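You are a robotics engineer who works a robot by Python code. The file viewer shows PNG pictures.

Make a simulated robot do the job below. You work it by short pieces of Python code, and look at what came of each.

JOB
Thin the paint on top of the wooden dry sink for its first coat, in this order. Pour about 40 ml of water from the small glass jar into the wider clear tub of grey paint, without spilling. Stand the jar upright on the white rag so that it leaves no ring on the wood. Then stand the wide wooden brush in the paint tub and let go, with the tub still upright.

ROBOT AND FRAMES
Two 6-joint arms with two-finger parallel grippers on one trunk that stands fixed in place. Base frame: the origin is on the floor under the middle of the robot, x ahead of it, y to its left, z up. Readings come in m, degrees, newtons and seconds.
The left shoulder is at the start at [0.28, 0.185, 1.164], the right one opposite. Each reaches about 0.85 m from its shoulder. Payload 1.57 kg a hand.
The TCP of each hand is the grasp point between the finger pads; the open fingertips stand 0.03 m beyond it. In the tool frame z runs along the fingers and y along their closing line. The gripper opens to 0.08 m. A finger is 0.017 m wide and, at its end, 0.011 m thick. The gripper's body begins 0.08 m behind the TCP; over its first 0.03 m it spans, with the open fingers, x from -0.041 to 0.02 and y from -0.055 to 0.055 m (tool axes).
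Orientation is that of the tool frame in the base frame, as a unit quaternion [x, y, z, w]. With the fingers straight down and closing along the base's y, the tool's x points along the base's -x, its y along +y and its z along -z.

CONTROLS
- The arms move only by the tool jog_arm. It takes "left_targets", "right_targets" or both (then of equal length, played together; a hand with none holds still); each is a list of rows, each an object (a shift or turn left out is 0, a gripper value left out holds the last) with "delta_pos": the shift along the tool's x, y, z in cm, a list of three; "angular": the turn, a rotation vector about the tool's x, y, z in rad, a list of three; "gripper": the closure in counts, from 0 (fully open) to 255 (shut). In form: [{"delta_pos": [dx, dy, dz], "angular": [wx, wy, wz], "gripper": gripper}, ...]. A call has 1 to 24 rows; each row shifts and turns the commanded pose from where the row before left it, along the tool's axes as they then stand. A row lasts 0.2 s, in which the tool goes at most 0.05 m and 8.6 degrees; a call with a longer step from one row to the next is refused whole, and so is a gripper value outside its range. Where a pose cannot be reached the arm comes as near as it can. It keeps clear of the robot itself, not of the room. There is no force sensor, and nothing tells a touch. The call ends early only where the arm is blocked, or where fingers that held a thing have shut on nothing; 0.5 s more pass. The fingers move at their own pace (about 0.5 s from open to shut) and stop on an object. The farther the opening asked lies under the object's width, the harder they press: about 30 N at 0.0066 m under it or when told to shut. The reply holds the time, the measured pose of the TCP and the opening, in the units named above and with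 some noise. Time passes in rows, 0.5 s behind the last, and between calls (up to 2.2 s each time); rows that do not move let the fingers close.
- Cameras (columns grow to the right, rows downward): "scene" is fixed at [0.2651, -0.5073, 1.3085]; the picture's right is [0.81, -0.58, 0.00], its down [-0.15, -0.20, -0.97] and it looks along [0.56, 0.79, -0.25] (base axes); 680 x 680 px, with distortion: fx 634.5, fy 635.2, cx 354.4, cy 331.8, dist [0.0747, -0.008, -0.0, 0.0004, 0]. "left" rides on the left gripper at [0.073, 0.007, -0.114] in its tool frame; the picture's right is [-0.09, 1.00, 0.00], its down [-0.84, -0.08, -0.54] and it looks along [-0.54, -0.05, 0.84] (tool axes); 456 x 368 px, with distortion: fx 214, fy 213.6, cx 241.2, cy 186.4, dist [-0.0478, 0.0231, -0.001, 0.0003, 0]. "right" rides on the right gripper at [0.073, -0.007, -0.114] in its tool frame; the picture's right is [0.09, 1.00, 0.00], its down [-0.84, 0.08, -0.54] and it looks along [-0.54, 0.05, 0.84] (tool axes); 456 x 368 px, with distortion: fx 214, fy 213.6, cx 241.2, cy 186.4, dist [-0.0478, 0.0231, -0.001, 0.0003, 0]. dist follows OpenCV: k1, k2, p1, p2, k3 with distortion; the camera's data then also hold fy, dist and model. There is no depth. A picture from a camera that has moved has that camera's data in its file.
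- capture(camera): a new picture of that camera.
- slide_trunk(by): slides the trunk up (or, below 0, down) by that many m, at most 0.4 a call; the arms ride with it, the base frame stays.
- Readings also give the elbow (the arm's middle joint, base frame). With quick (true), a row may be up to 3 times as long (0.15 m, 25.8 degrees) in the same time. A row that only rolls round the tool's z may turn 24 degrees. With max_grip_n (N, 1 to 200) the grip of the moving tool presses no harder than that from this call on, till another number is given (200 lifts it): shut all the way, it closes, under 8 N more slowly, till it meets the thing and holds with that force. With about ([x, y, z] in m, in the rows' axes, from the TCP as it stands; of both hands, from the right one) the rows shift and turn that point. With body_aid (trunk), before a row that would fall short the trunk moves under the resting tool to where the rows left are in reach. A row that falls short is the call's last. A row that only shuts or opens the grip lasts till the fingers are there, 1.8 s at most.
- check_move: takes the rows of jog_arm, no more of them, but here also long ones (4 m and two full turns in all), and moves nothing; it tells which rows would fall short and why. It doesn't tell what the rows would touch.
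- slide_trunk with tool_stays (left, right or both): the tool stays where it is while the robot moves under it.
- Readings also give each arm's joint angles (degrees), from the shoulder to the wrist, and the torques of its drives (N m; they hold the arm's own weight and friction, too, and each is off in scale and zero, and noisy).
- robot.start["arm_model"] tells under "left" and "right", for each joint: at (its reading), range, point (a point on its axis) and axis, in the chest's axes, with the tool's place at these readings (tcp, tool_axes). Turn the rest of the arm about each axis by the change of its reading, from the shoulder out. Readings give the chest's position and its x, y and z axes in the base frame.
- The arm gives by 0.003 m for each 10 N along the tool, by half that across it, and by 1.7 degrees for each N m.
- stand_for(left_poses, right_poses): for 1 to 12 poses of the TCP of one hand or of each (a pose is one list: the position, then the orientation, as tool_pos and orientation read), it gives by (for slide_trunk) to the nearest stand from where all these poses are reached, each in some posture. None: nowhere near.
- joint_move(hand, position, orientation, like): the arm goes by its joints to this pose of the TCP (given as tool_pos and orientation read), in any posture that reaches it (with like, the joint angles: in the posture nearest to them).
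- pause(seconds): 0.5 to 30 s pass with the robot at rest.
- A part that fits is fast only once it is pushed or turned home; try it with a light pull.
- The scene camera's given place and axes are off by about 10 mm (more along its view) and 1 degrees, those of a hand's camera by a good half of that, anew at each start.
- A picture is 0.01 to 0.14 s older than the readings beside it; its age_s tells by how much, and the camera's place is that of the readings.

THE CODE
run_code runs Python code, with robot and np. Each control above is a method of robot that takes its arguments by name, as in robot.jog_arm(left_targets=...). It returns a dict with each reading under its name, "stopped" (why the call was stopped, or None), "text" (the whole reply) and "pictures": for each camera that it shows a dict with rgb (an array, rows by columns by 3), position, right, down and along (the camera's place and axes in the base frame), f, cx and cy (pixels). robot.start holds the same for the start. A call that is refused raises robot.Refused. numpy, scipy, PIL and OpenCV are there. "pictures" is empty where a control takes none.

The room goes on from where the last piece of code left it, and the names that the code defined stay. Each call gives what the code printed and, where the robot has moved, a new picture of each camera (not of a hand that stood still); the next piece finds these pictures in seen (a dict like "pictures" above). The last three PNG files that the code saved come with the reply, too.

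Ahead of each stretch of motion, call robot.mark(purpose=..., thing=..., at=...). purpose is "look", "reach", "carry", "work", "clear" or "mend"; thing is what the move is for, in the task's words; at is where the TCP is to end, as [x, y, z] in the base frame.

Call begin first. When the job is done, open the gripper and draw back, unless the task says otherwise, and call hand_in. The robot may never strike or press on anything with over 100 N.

Request:
begin()

```text
The code runs in /workdir/runs/start0.
clock: 0.0
left_tool_pos: [0.4728, 0.3955, 1.2965]
left_orientation: [0.0, 1.0, 0.0, 0.0]
left_width: 0.08
left_joint angles: [47.5, -7.4, 0.0, 99.5, 0.0, 87.9, -47.5]
left_joint torques: [0.05, -3.59, -0.25, -7.38, -0.01, 0.03, 0.04]
left_elbow: [0.275, 0.181, 1.4948]
right_tool_pos: [0.6112, -0.1627, 1.2607]
right_orientation: [0.0, 1.0, 0.0, 0.0]
right_width: 0.0798
right_joint angles: [-3.8, 0.6, 0.0, 97.8, 0.0, 81.6, 3.8]
right_joint torques: [0.19, -6.37, 0.04, -5.27, 0.01, -0.08, -0.1]
right_elbow: [0.3198, -0.1827, 1.4946]
trunk travel left (down, up): [-0.759, 0.231]
chest position: [0.2793, -0.0003, 1.164]
chest axes: [[1.0, 0.0, -0.0001], [0.0, 1.0, 0.0], [0.0001, 0.0, 1.0]]
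at 0 s; pictures: scene, right, left
```

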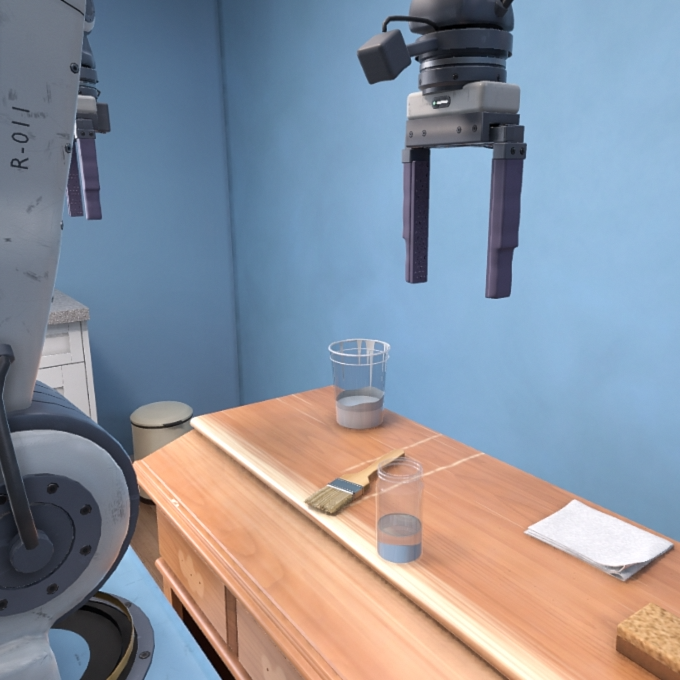

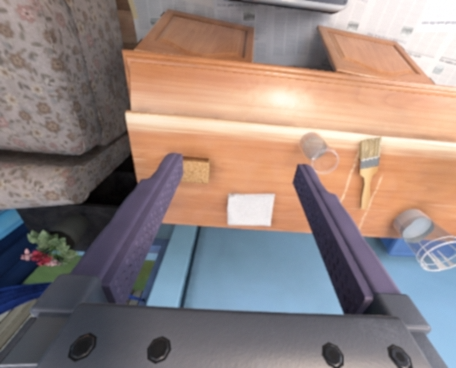

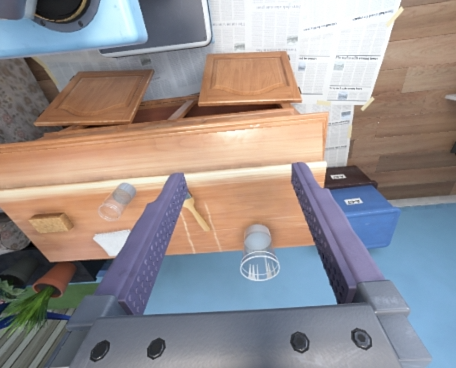

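```python
import cv2, json
from PIL import Image
S=robot.start
print(S.keys())
for k,p in S['pictures'].items():
    print(k,{a:(b if a!='rgb' else b.shape) for a,b in p.items()})
print(S['arm_model'])
P0=S['pictures']
def crop(p,x0,y0,x1,y1,s,name,grid=True):
    im=p['rgb'] if isinstance(p,dict) else p
    c=cv2.resize(np.ascontiguousarray(im[y0:y1,x0:x1]),None,fx=s,fy=s,interpolation=cv2.INTER_CUBIC)
    if grid:
        st=10 if s>=6 else 20
        for x in range((x0//st+1)*st,x1,st):
            X=int((x-x0+.5)*s); cv2.line(c,(X,0),(X,8),(255,255,0),1); cv2.putText(c,str(x),(X-12,20),0,0.36,(255,255,0),1)
        for y in range((y0//st+1)*st,y1,st):
            Y=int((y-y0+.5)*s); cv2.line(c,(0,Y),(8,Y),(255,255,0),1); cv2.putText(c,str(y),(10,Y+4),0,0.36,(255,255,0),1)
    Image.fromarray(c).save(name)
crop(P0['scene'],290,320,450,450,7,'a.png')
crop(P0['scene'],290,435,450,575,7,'b.png')
crop(P0['right'],210,110,456,290,4,'c.png')
```

```text
dict_keys(['stopped', 'text', 'clock', 'left_tool_pos', 'left_orientation', 'left_width', 'left_joint angles', 'left_joint torques', 'left_elbow', 'right_tool_pos', 'right_orientation', 'right_width', 'right_joint angles', 'right_joint torques', 'right_elbow', 'trunk travel left (down, up)', 'chest position', 'chest axes', 'pictures', 'arm_model'])
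scene {'position': array([ 0.2651, -0.5073,  1.3085]), 'right': array([ 0.8132, -0.582 ,  0.    ]), 'down': array([-0.1463, -0.2044, -0.9679]), 'along': array([ 0.5633,  0.7871, -0.2513]), 'f': 634.5, 'cx': 354.4, 'cy': 331.8, 'fy': 635.2, 'dist': array([ 0.0747, -0.008 , -0.    ,  0.0004,  0.    ]), 'model': 'radial', 'age_s': 0.09, 'rgb': (680, 680, 3)}
right {'position': array([ 0.5398, -0.1687,  1.3744]), 'right': array([-0.0935,  0.9956, -0.001 ]), 'down': array([0.8364, 0.0791, 0.5423]), 'along': array([ 0.54  ,  0.0499, -0.8402]), 'f': 214.0, 'cx': 241.2, 'cy': 186.4, 'fy': 213.6, 'dist': array([-0.0478,  0.0231, -0.001 ,  0.0003,  0.    ]), 'model': 'radial', 'age_s': 0.092, 'rgb': (368, 456, 3)}
left {'position': array([0.3988, 0.4022, 1.4106]), 'right': array([0.0914, 0.9959, 0.    ]), 'down': array([ 0.8368, -0.0767,  0.5419]), 'along': array([ 0.5397, -0.0495, -0.8404]), 'f': 214.0, 'cx': 241.2, 'cy': 186.4, 'fy': 213.6, 'dist': array([-0.0478,  0.0231, -0.001 ,  0.0003,  0.    ]), 'model': 'radial', 'age_s': 0.101, 'rgb': (368, 456, 3)}
{'left': {'at': [47.54, -7.4, 0.0, 99.49, -0.01, 87.91, -47.54], 'range': [[-112.0, 112.0], [-18.0, 155.0], [0.0, 0.0], [2.0, 147.0], [-164.0, 164.0], [-115.0, 115.0], [-172.0, 172.0]], 'point': [[-0.0001, 0.185, -0.1007], [-0.0001, 0.185, -0.0007], [-0.0087, 0.1756, 0.0971], [-0.0049, 0.1797, 0.3298], [0.0589, 0.2494, 0.3618], [0.1925, 0.3955, 0.3546], [0.1925, 0.3955, 0.2846]], 'axis': [[-0.0001, 0.0, 1.0], [-0.7377, 0.6751, 0.0], [0.0, 0.0, 0.0], [-0.7377, 0.6751, 0.0], [-0.6746, -0.7372, 0.0364], [-0.7377, 0.6751, 0.0001], [-0.0001, -0.0002, 1.0]], 'slides': [False, False, False, False, False, False, False], 'tcp': [0.1926, 0.3955, 0.1296], 'tool_axes': [[-1.0, 0.0, -0.0001], [0.0, 1.0, 0.0002], [0.0001, 0.0002, -1.0]]},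 'right': {'at': [-3.76, 0.63, 0.0, 97.76, 0.0, 81.61, 3.76], 'range': [[-112.0, 112.0], [-18.0, 155.0], [0.0, 0.0], [2.0, 147.0], [-164.0, 164.0], [-115.0, 115.0], [-172.0, 172.0]], 'point': [[-0.0001, -0.185, -0.1007], [-0.0001, -0.185, -0.0007], [0.001, -0.1849, 0.0979], [0.0389, -0.1825, 0.3275], [0.1361, -0.1761, 0.349], [0.3317, -0.1632, 0.3201], [0.3317, -0.1632, 0.2501]], 'axis': [[0.0001, 0.0, -1.0], [-0.0657, 0.9978, 0.0], [0.0, 0.0, 0.0], [-0.0657, 0.9978, 0.0], [0.9872, 0.065, -0.1459], [-0.0657, 0.9978, 0.0], [0.0001, 0.0, -1.0]], 'slides': [False, False, False, False, False, False, False], 'tcp': [0.3318, -0.1632, 0.0951], 'tool_axes': [[-1.0, 0.0, -0.0001], [0.0, 1.0, 0.0], [0.0001, 0.0, -1.0]]}}
at 0 s; pictures: a.png, b.png, c.png
```

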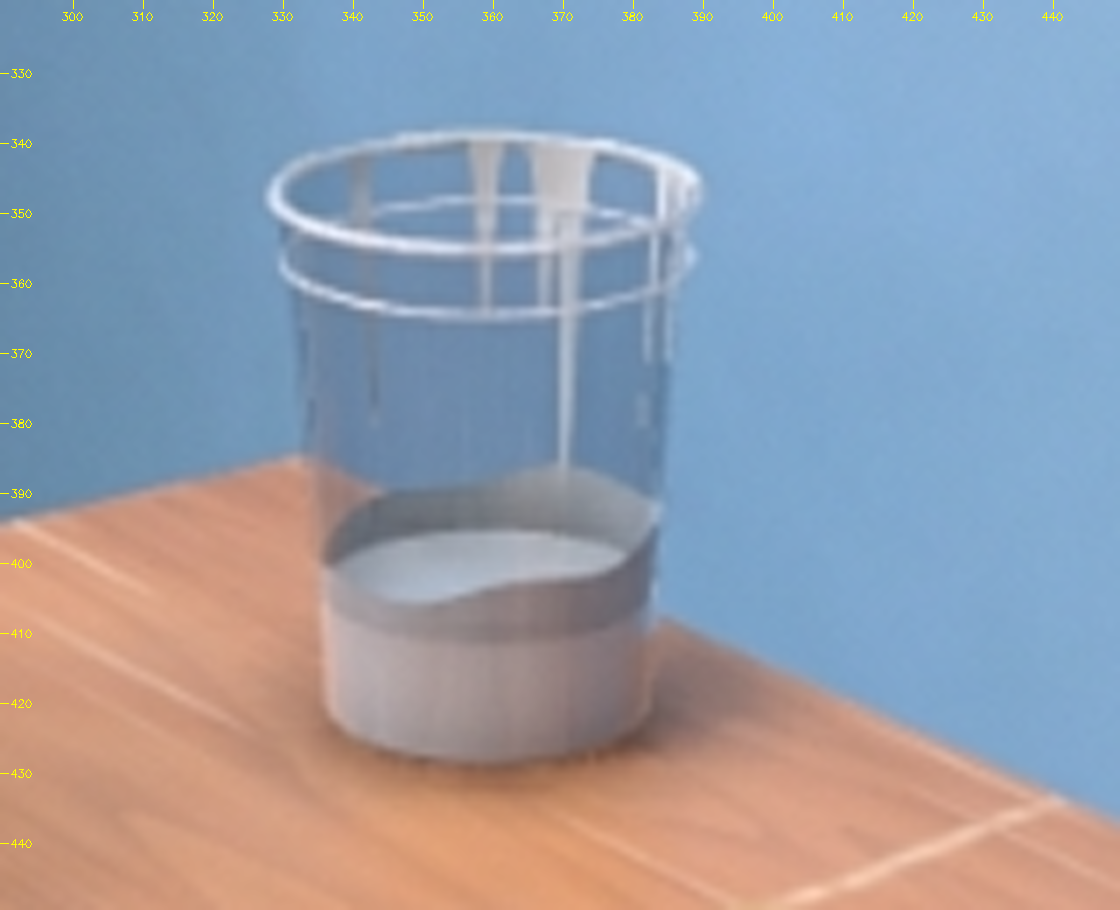

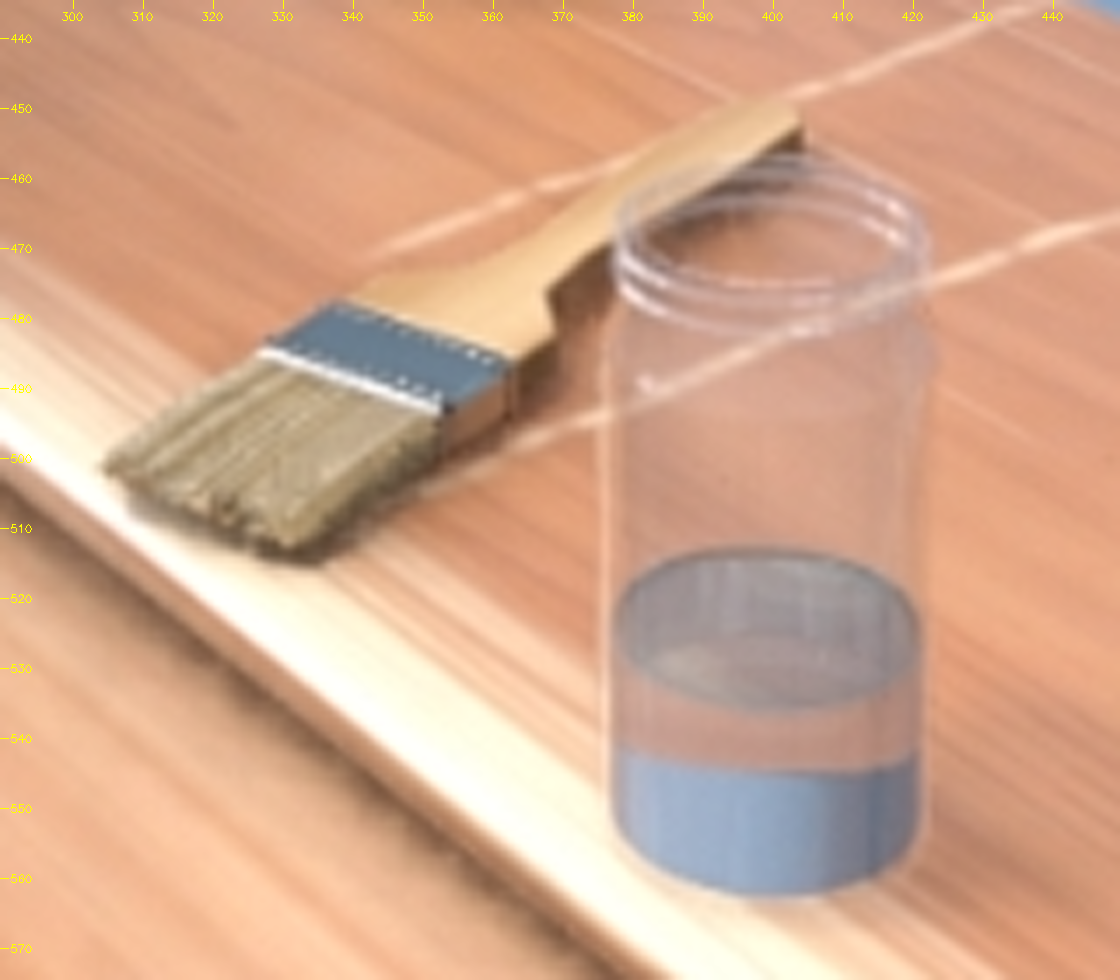

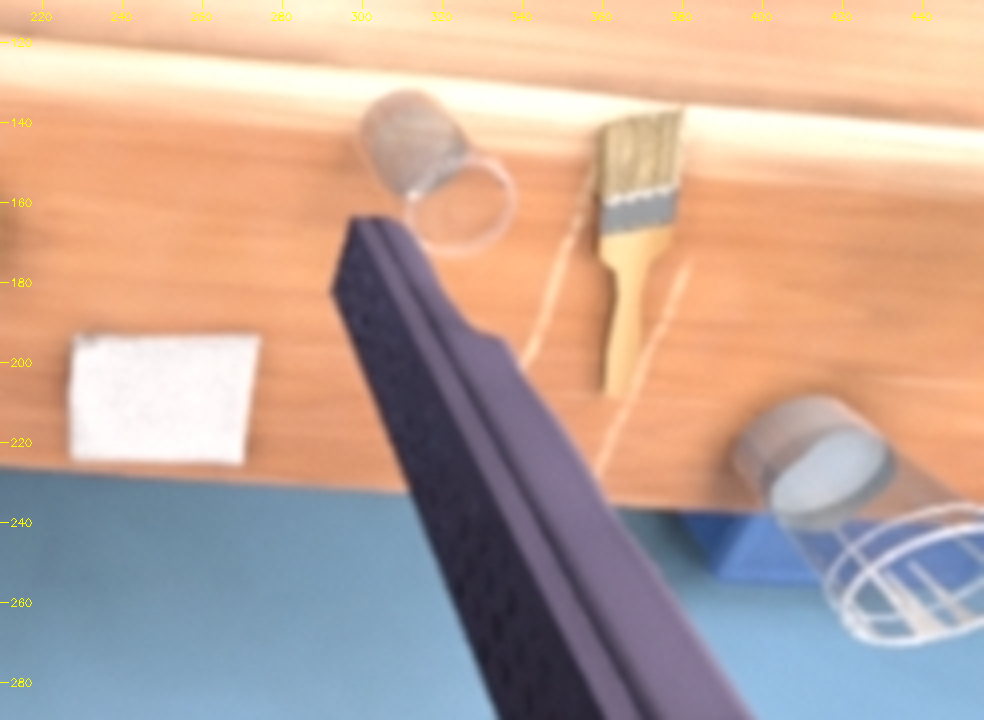

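```python
def avgcap(cam,n=6):
    ps=[robot.capture(camera=cam)['pictures'][cam] for i in range(n)]
    p=dict(ps[-1]); p['rgb']=np.clip(np.mean([q['rgb'].astype(float) for q in ps],0),0,255).round().astype(np.uint8)
    for k in ['position','right','down','along']:
        p[k]=np.mean([q[k] for q in ps],0)
    return p
A0={c:avgcap(c) for c in ['scene','left','right']}
crop(A0['left'],20,160,180,280,7,'a.png')
crop(A0['left'],160,170,310,295,7,'b.png')
crop(A0['scene'],510,485,680,680,6,'c.png')
for k,p in A0.items():
    print(k,{a:(b if a!='rgb' else b.shape) for a,b in p.items()})
```

```text
scene {'position': array([ 0.2651, -0.5073,  1.3085]), 'right': array([ 0.8132, -0.582 ,  0.    ]), 'down': array([-0.1463, -0.2044, -0.9679]), 'along': array([ 0.5633,  0.7871, -0.2513]), 'f': 634.5, 'cx': 354.4, 'cy': 331.8, 'fy': 635.2, 'dist': array([ 0.0747, -0.008 , -0.    ,  0.0004,  0.    ]), 'model': 'radial', 'age_s': 0.09, 'rgb': (680, 680, 3)}
left {'position': array([0.3988, 0.4022, 1.4106]), 'right': array([0.0914, 0.9959, 0.    ]), 'down': array([ 0.8368, -0.0767,  0.5419]), 'along': array([ 0.5397, -0.0495, -0.8404]), 'f': 214.0, 'cx': 241.2, 'cy': 186.4, 'fy': 213.6, 'dist': array([-0.0478,  0.0231, -0.001 ,  0.0003,  0.    ]), 'model': 'radial', 'age_s': 0.101, 'rgb': (368, 456, 3)}
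right {'position': array([ 0.5398, -0.1687,  1.3744]), 'right': array([-0.0935,  0.9956, -0.001 ]), 'down': array([0.8364, 0.0791, 0.5423]), 'along': array([ 0.54  ,  0.0499, -0.8402]), 'f': 214.0, 'cx': 241.2, 'cy': 186.4, 'fy': 213.6, 'dist': array([-0.0478,  0.0231, -0.001 ,  0.0003,  0.    ]), 'model': 'radial', 'age_s': 0.092, 'rgb': (368, 456, 3)}
at 0 s; pictures: a.png, b.png, c.png
```

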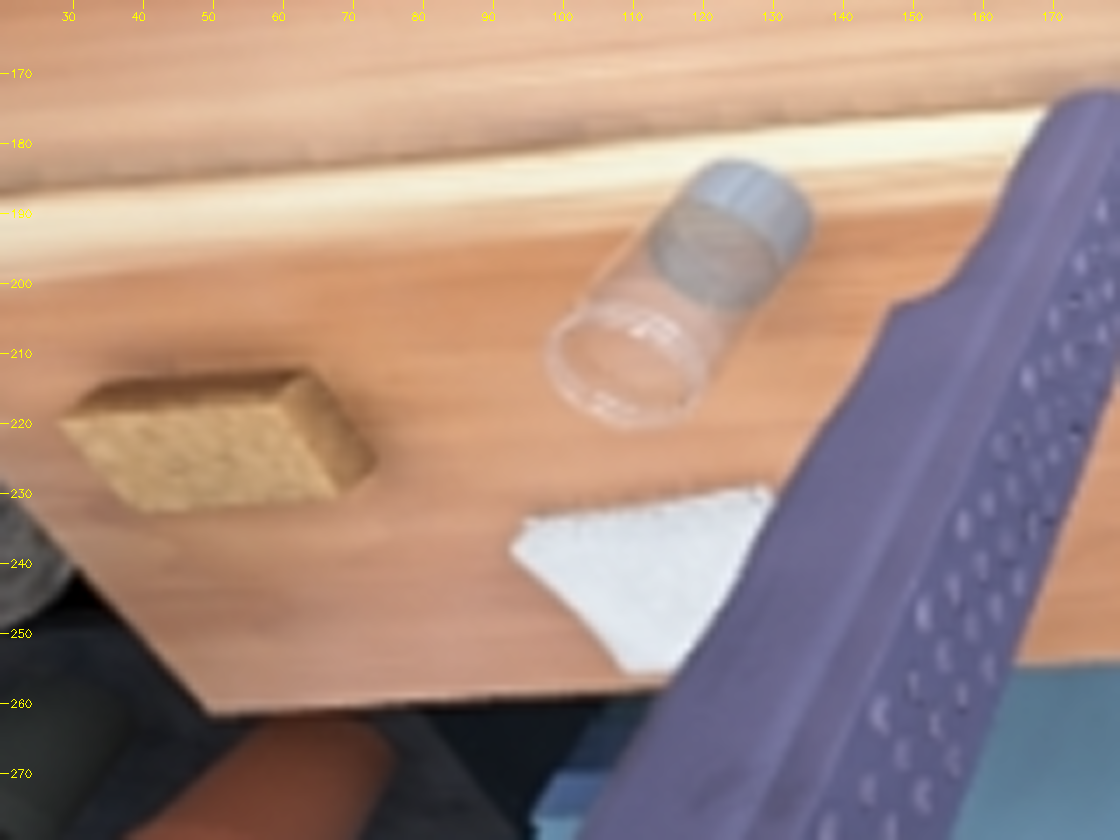

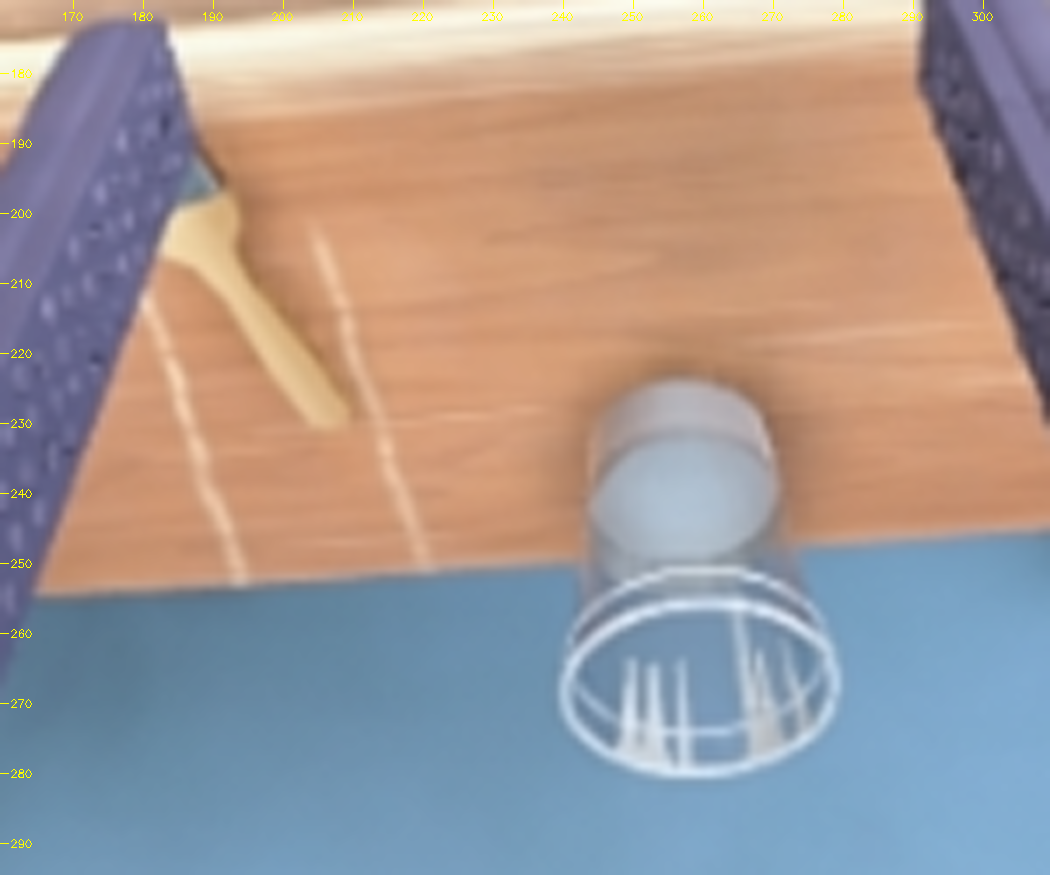

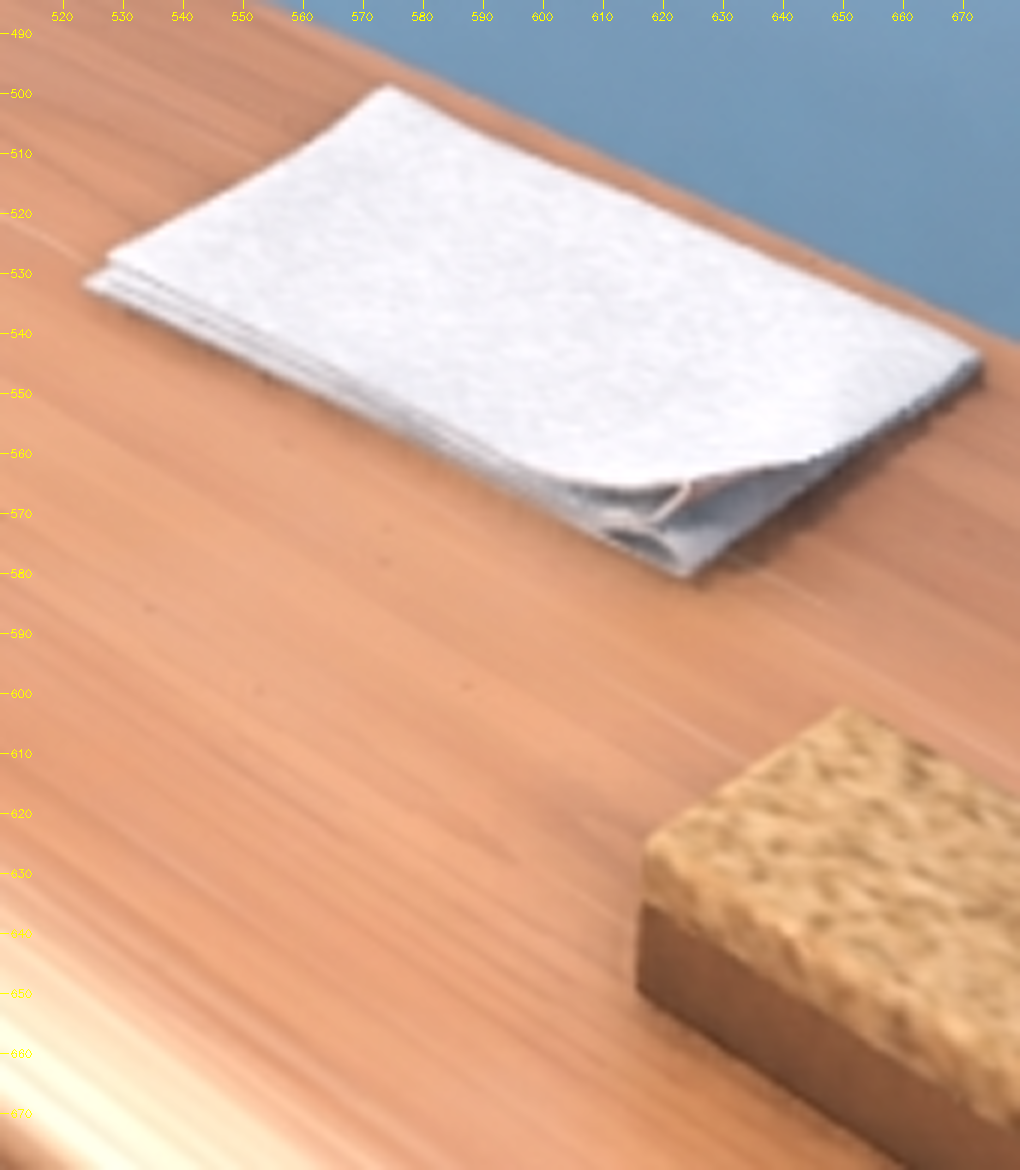

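```python
from scipy.spatial.transform import Rotation as Rot, Slerp
from scipy.optimize import least_squares
np.set_printoptions(precision=4,suppress=True,linewidth=160)
def Kof(p): return np.array([[p['f'],0,p['cx']],[0,p['fy'],p['cy']],[0,0,1.]])
def Rof(p):
    M=np.array([p['right'],p['down'],p['along']]).T
    u,s,v=np.linalg.svd(M); return u@v
def ray(p,u,v):
    n=cv2.undistortPointsIter(np.array([[[u,v]]],float),Kof(p),np.array(p['dist'],float),None,None,(3,50,1e-9))[0,0]
    d=Rof(p)@np.array([n[0],n[1],1]); return d/np.linalg.norm(d)
def proj(p,X):
    X=np.atleast_2d(X); c=(X-p['position'])@Rof(p)
    x=c[:,0]/c[:,2]; y=c[:,1]/c[:,2]; k1,k2,p1,p2,k3=p['dist']; r2=x*x+y*y
    g=1+k1*r2+k2*r2**2+k3*r2**3
    xd=x*g+2*p1*x*y+p2*(r2+2*x*x); yd=y*g+p1*(r2+2*y*y)+2*p2*x*y
    return np.c_[p['f']*xd+p['cx'],p['fy']*yd+p['cy']]
def onz(p,u,v,z):
    d=ray(p,u,v); return p['position']+d*(z-p['position'][2])/d[2]
def tri(obs):
    A=np.zeros((3,3));b=np.zeros(3)
    for p,(u,v) in obs:
        d=ray(p,u,v);M=np.eye(3)-np.outer(d,d);A+=M;b+=M@p['position']
    X=np.linalg.solve(A,b); return X,[ (proj(p,X)[0]-uv).round(1) for p,uv in obs]
pts={'tubrim':{'scene':(358.9,346.9),'left':(259.5,267.6)},
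'jarrim':{'scene':(399.6,467.1),'left':(109.1,211.9),'right':(325,160.8)},
'hend':{'scene':(400.9,450.2),'left':(206.6,229.9),'right':(362.8,208.5)},
's1':{'scene':(440.5,433.5),'left':(220.5,251.1)},
's2':{'scene':(484,453),'left':(193.9,252.9)},
'ragNL':{'scene':(525,530),'left':(129.2,229.1),'right':(274.5,193.5)},
'ragFL':{'scene':(574.2,498.7),'right':(270.5,225.5)},
'ragFR':{'scene':(673.2,543.3),'left':(108.4,255.5),'right':(227.3,224)},
'ragNR':{'scene':(624.2,580.8),'left':(94.5,233.8),'right':(228.3,193)},
'paint':{'scene':(359.5,402.8),'left':(257,239.3),'right':(416,225)},
'ferL':{'scene':(337.5,477.3),'left':(190.5,197.3),'right':(378.3,165.3)},
'ferR':{'scene':(362.8,485.7),'right':(360,168.3)},
'briL':{'scene':(304.7,501),'right':(380,137)},
'briR':{'scene':(331,512),'right':(360.5,140.5)},
}
for k,o in pts.items():
    print(k,*tri([(A0[c],uv) for c,uv in o.items()]))
crop(A0['right'],285,120,400,220,9,'a.png')
crop(A0['scene'],170,370,510,480,4,'b.png')
crop(A0['left'],270,140,370,270,7,'c.png')
```

```text
tubrim [0.9413 0.4087 0.9968] [array([ 4.5, -6.7]), array([ 0.3, -5.3])]
jarrim [0.7182 0.0225 0.9711] [array([ 5.4, -7.3]), array([ 1. , -3.7]), array([-0.6, -0.4])]
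hend [0.9063 0.2381 0.864 ] [array([ 6.1, -7.7]), array([ 0.9, -3. ]), array([-0.4, -2. ])]
s1 [1.0224 0.2676 0.854 ] [array([ 5.1, -7.1]), array([ 0.5, -4.3])]
s2 [1.024  0.1647 0.8549] [array([ 5.2, -7.4]), array([ 0.6, -4.1])]
ragNL [ 0.8834 -0.0375  0.8603] [array([ 6.8, -6.7]), array([ 0.6, -2.9]), array([ 0.6, -0.6])]
ragFL [ 1.0079 -0.0226  0.853 ] [array([ 6.8, -2.6]), array([ 1.9, -2.4])]
ragFR [ 1.004  -0.1652  0.869 ] [array([ 9.8, -9. ]), array([ 0.7, -2.8]), array([ 1.4, -1.5])]
ragNR [ 0.8916 -0.1704  0.8635] [array([ 9.1, -8.4]), array([ 0.6, -3.1]), array([ 1.1, -0.7])]
paint [0.9406 0.4095 0.8883] [array([ 3.2, -7.6]), array([ 0.8, -3.4]), array([-2.3, -1.2])]
ferL [0.7603 0.2148 0.8682] [array([ 5.2, -8.3]), array([ 1.1, -3.5]), array([-1.8, -1.3])]
ferR [0.7881 0.1965 0.8398] [array([2. , 0.1]), array([ 1. , -0.7])]
briL [0.6952 0.2151 0.8362] [array([1.2, 0.2]), array([ 0.7, -0.4])]
briR [0.7094 0.1666 0.8368] [array([1.5, 0.2]), array([ 0.7, -0.5])]
at 0 s; pictures: a.png, b.png, c.png
```

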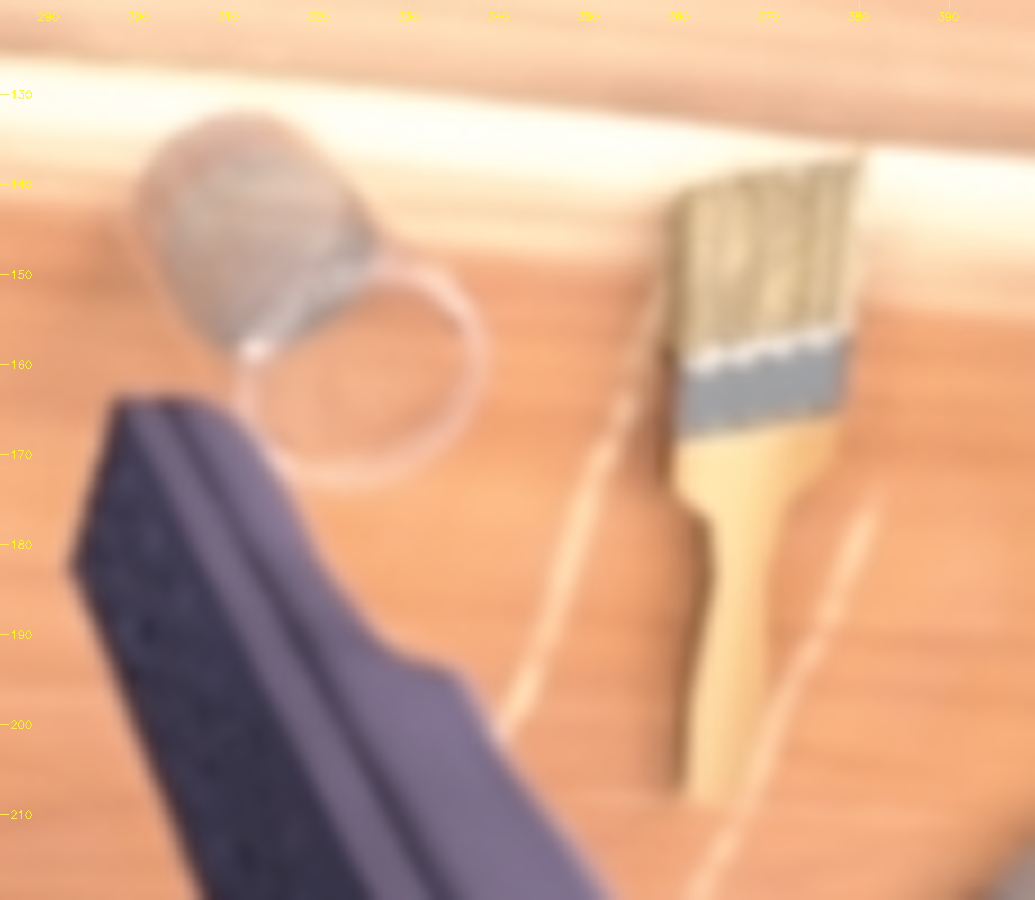

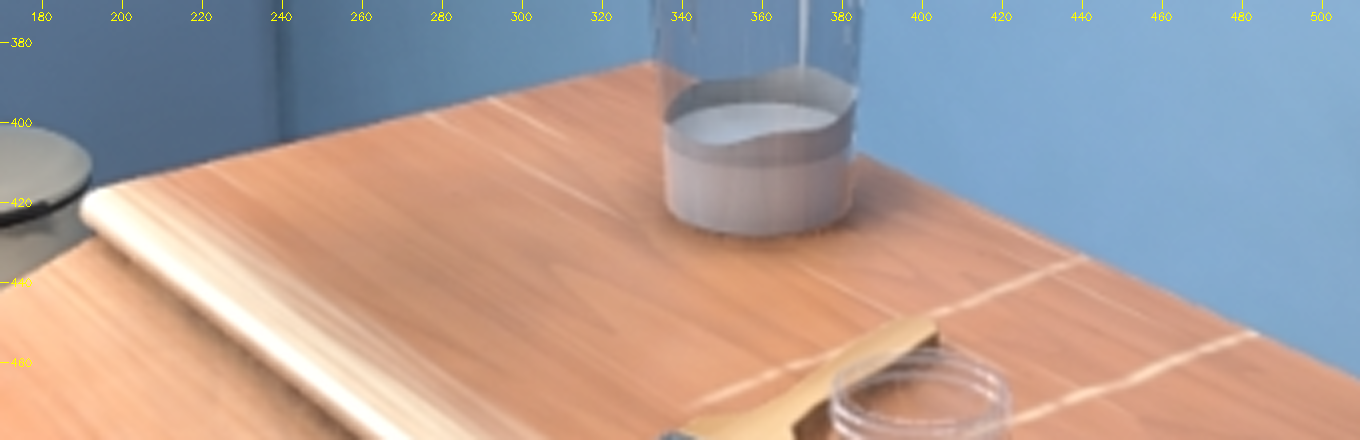

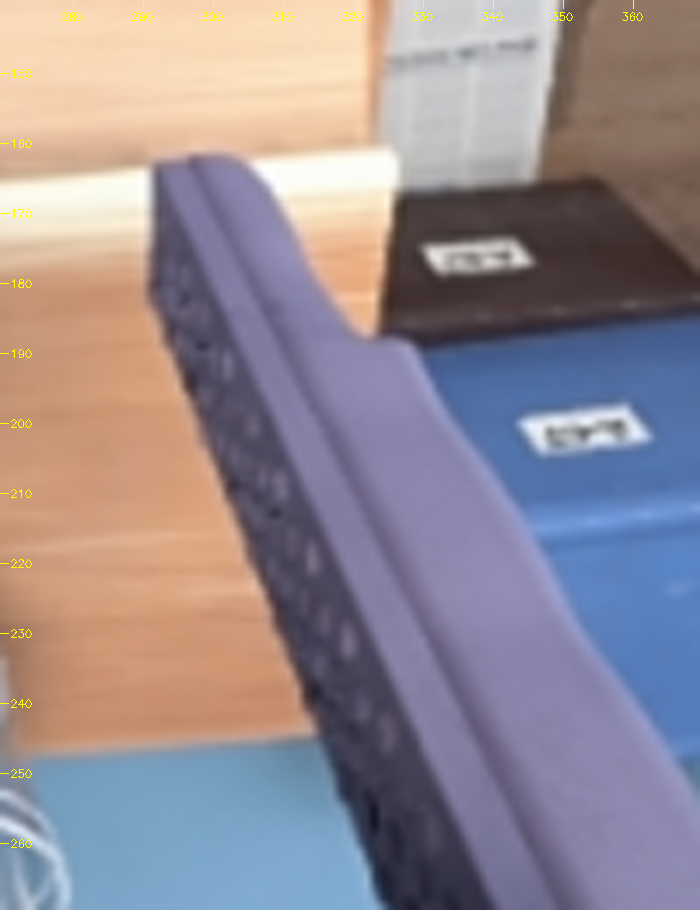

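```python
crop(A0['scene'],390,210,535,310,8,'a.png')
crop(A0['scene'],55,160,125,230,10,'b.png')
im=np.vstack([A0['left']['rgb'][150:210,150:330],A0['right']['rgb'][140:200,150:330]])
crop(im,0,0,180,120,7,'c.png',grid=False)
def poseof(r,h): return np.array(r[h+'_tool_pos']),Rot.from_quat(r[h+'_orientation'])
for h in ['left','right']:
    t,R=poseof(S,h)
    F=np.array([[sx*.0085,sy*w,.03] for sy in(-1,1) for w in (.04,.051) for sx in (-1,1)])
    print(h); print(np.c_[F,proj(A0['scene'],t+R.apply(F)),proj(A0[h],t+R.apply(F))])
```

```text
left
[[ -0.0085  -0.04     0.03    95.5595 198.9173 191.6795 179.4506]
 [  0.0085  -0.04     0.03    81.0341 199.1642 186.7849 159.9793]
 [ -0.0085  -0.051    0.03    97.9565 199.318  178.0631 180.5425]
 [  0.0085  -0.051    0.03    83.3101 199.5742 172.4286 161.2322]
 [ -0.0085   0.04     0.03    79.5166 196.2317 294.1697 171.3051]
 [  0.0085   0.04     0.03    65.8161 196.4201 295.1202 150.8626]
 [ -0.0085   0.051    0.03    77.4848 195.8911 308.5396 170.1732]
 [  0.0085   0.051    0.03    63.8906 196.0725 310.3282 149.6296]]
right
[[ -0.0085  -0.04     0.03   508.7379 277.8105 187.0462 168.2867]
 [  0.0085  -0.04     0.03   492.2808 280.2401 186.0739 147.4506]
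 [ -0.0085  -0.051    0.03   520.8824 279.9247 172.5369 167.1053]
 [  0.0085  -0.051    0.03   504.3329 282.4509 170.71   146.1655]
 [ -0.0085   0.04     0.03   432.9998 264.5282 290.6268 176.8231]
 [  0.0085   0.04     0.03   417.2848 266.3907 295.6219 156.9885]
 [ -0.0085   0.051    0.03   424.0317 262.944  304.3969 177.972 ]
 [  0.0085   0.051    0.03   408.4234 264.7435 310.1486 158.3038]]
at 0 s; pictures: a.png, b.png, c.png
```

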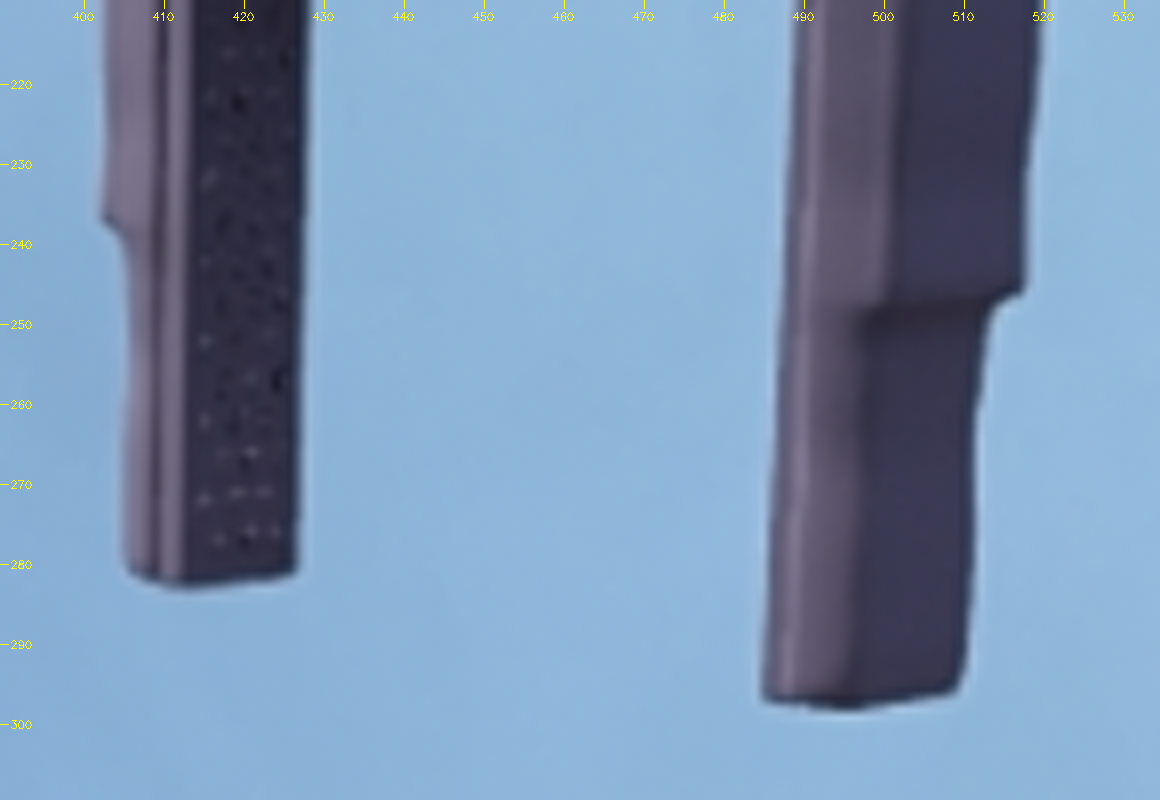

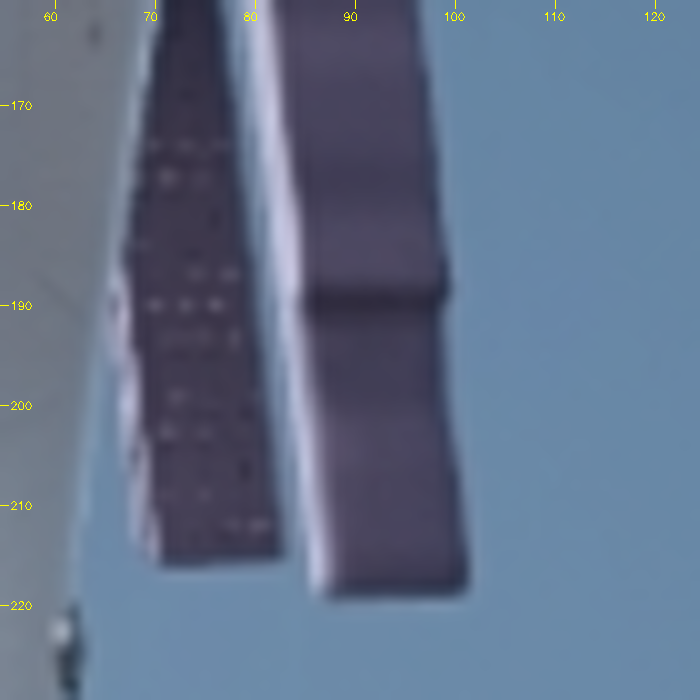

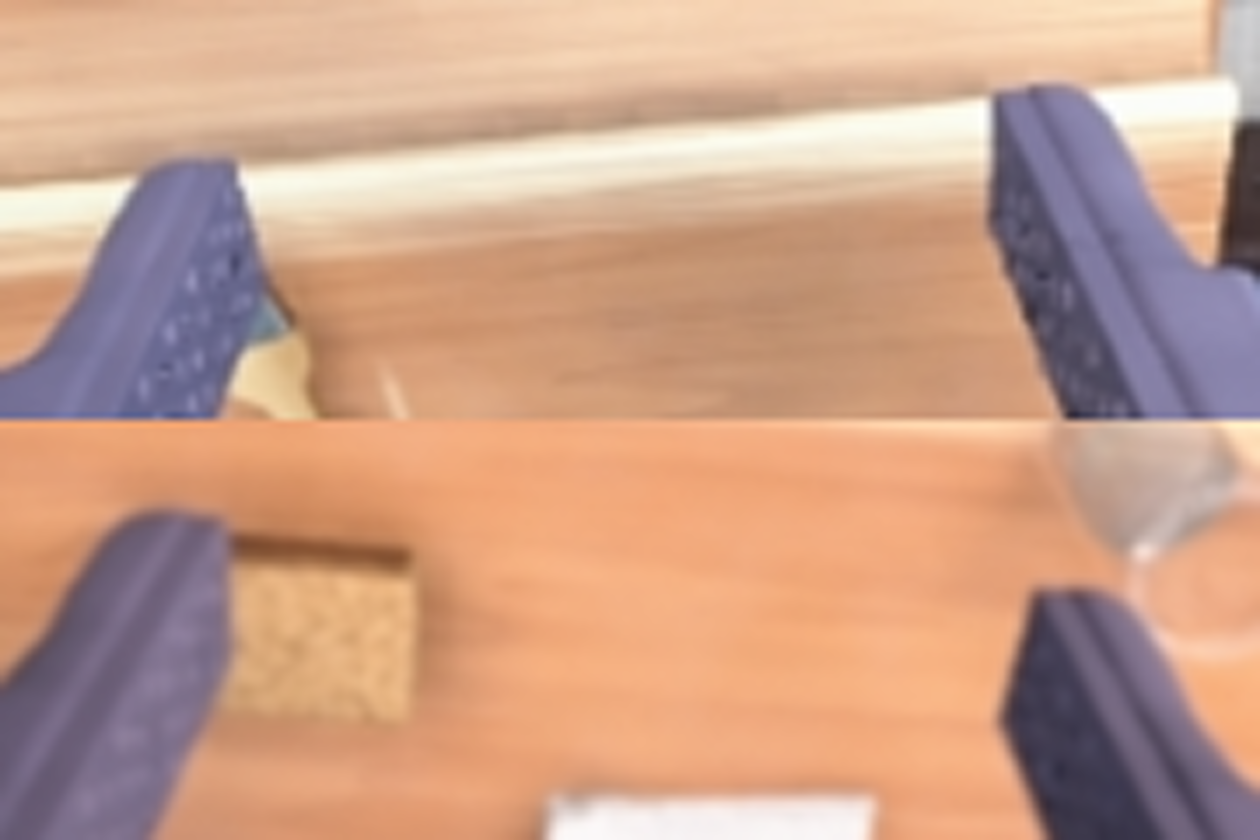

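```python
crop(A0['left'],0,0,456,368,3,'a.png')
crop(A0['right'],0,0,456,368,3,'b.png')
crop(A0['scene'],340,0,540,200,5,'c.png')
```

```text
at 0 s; pictures: a.png, b.png, c.png
```

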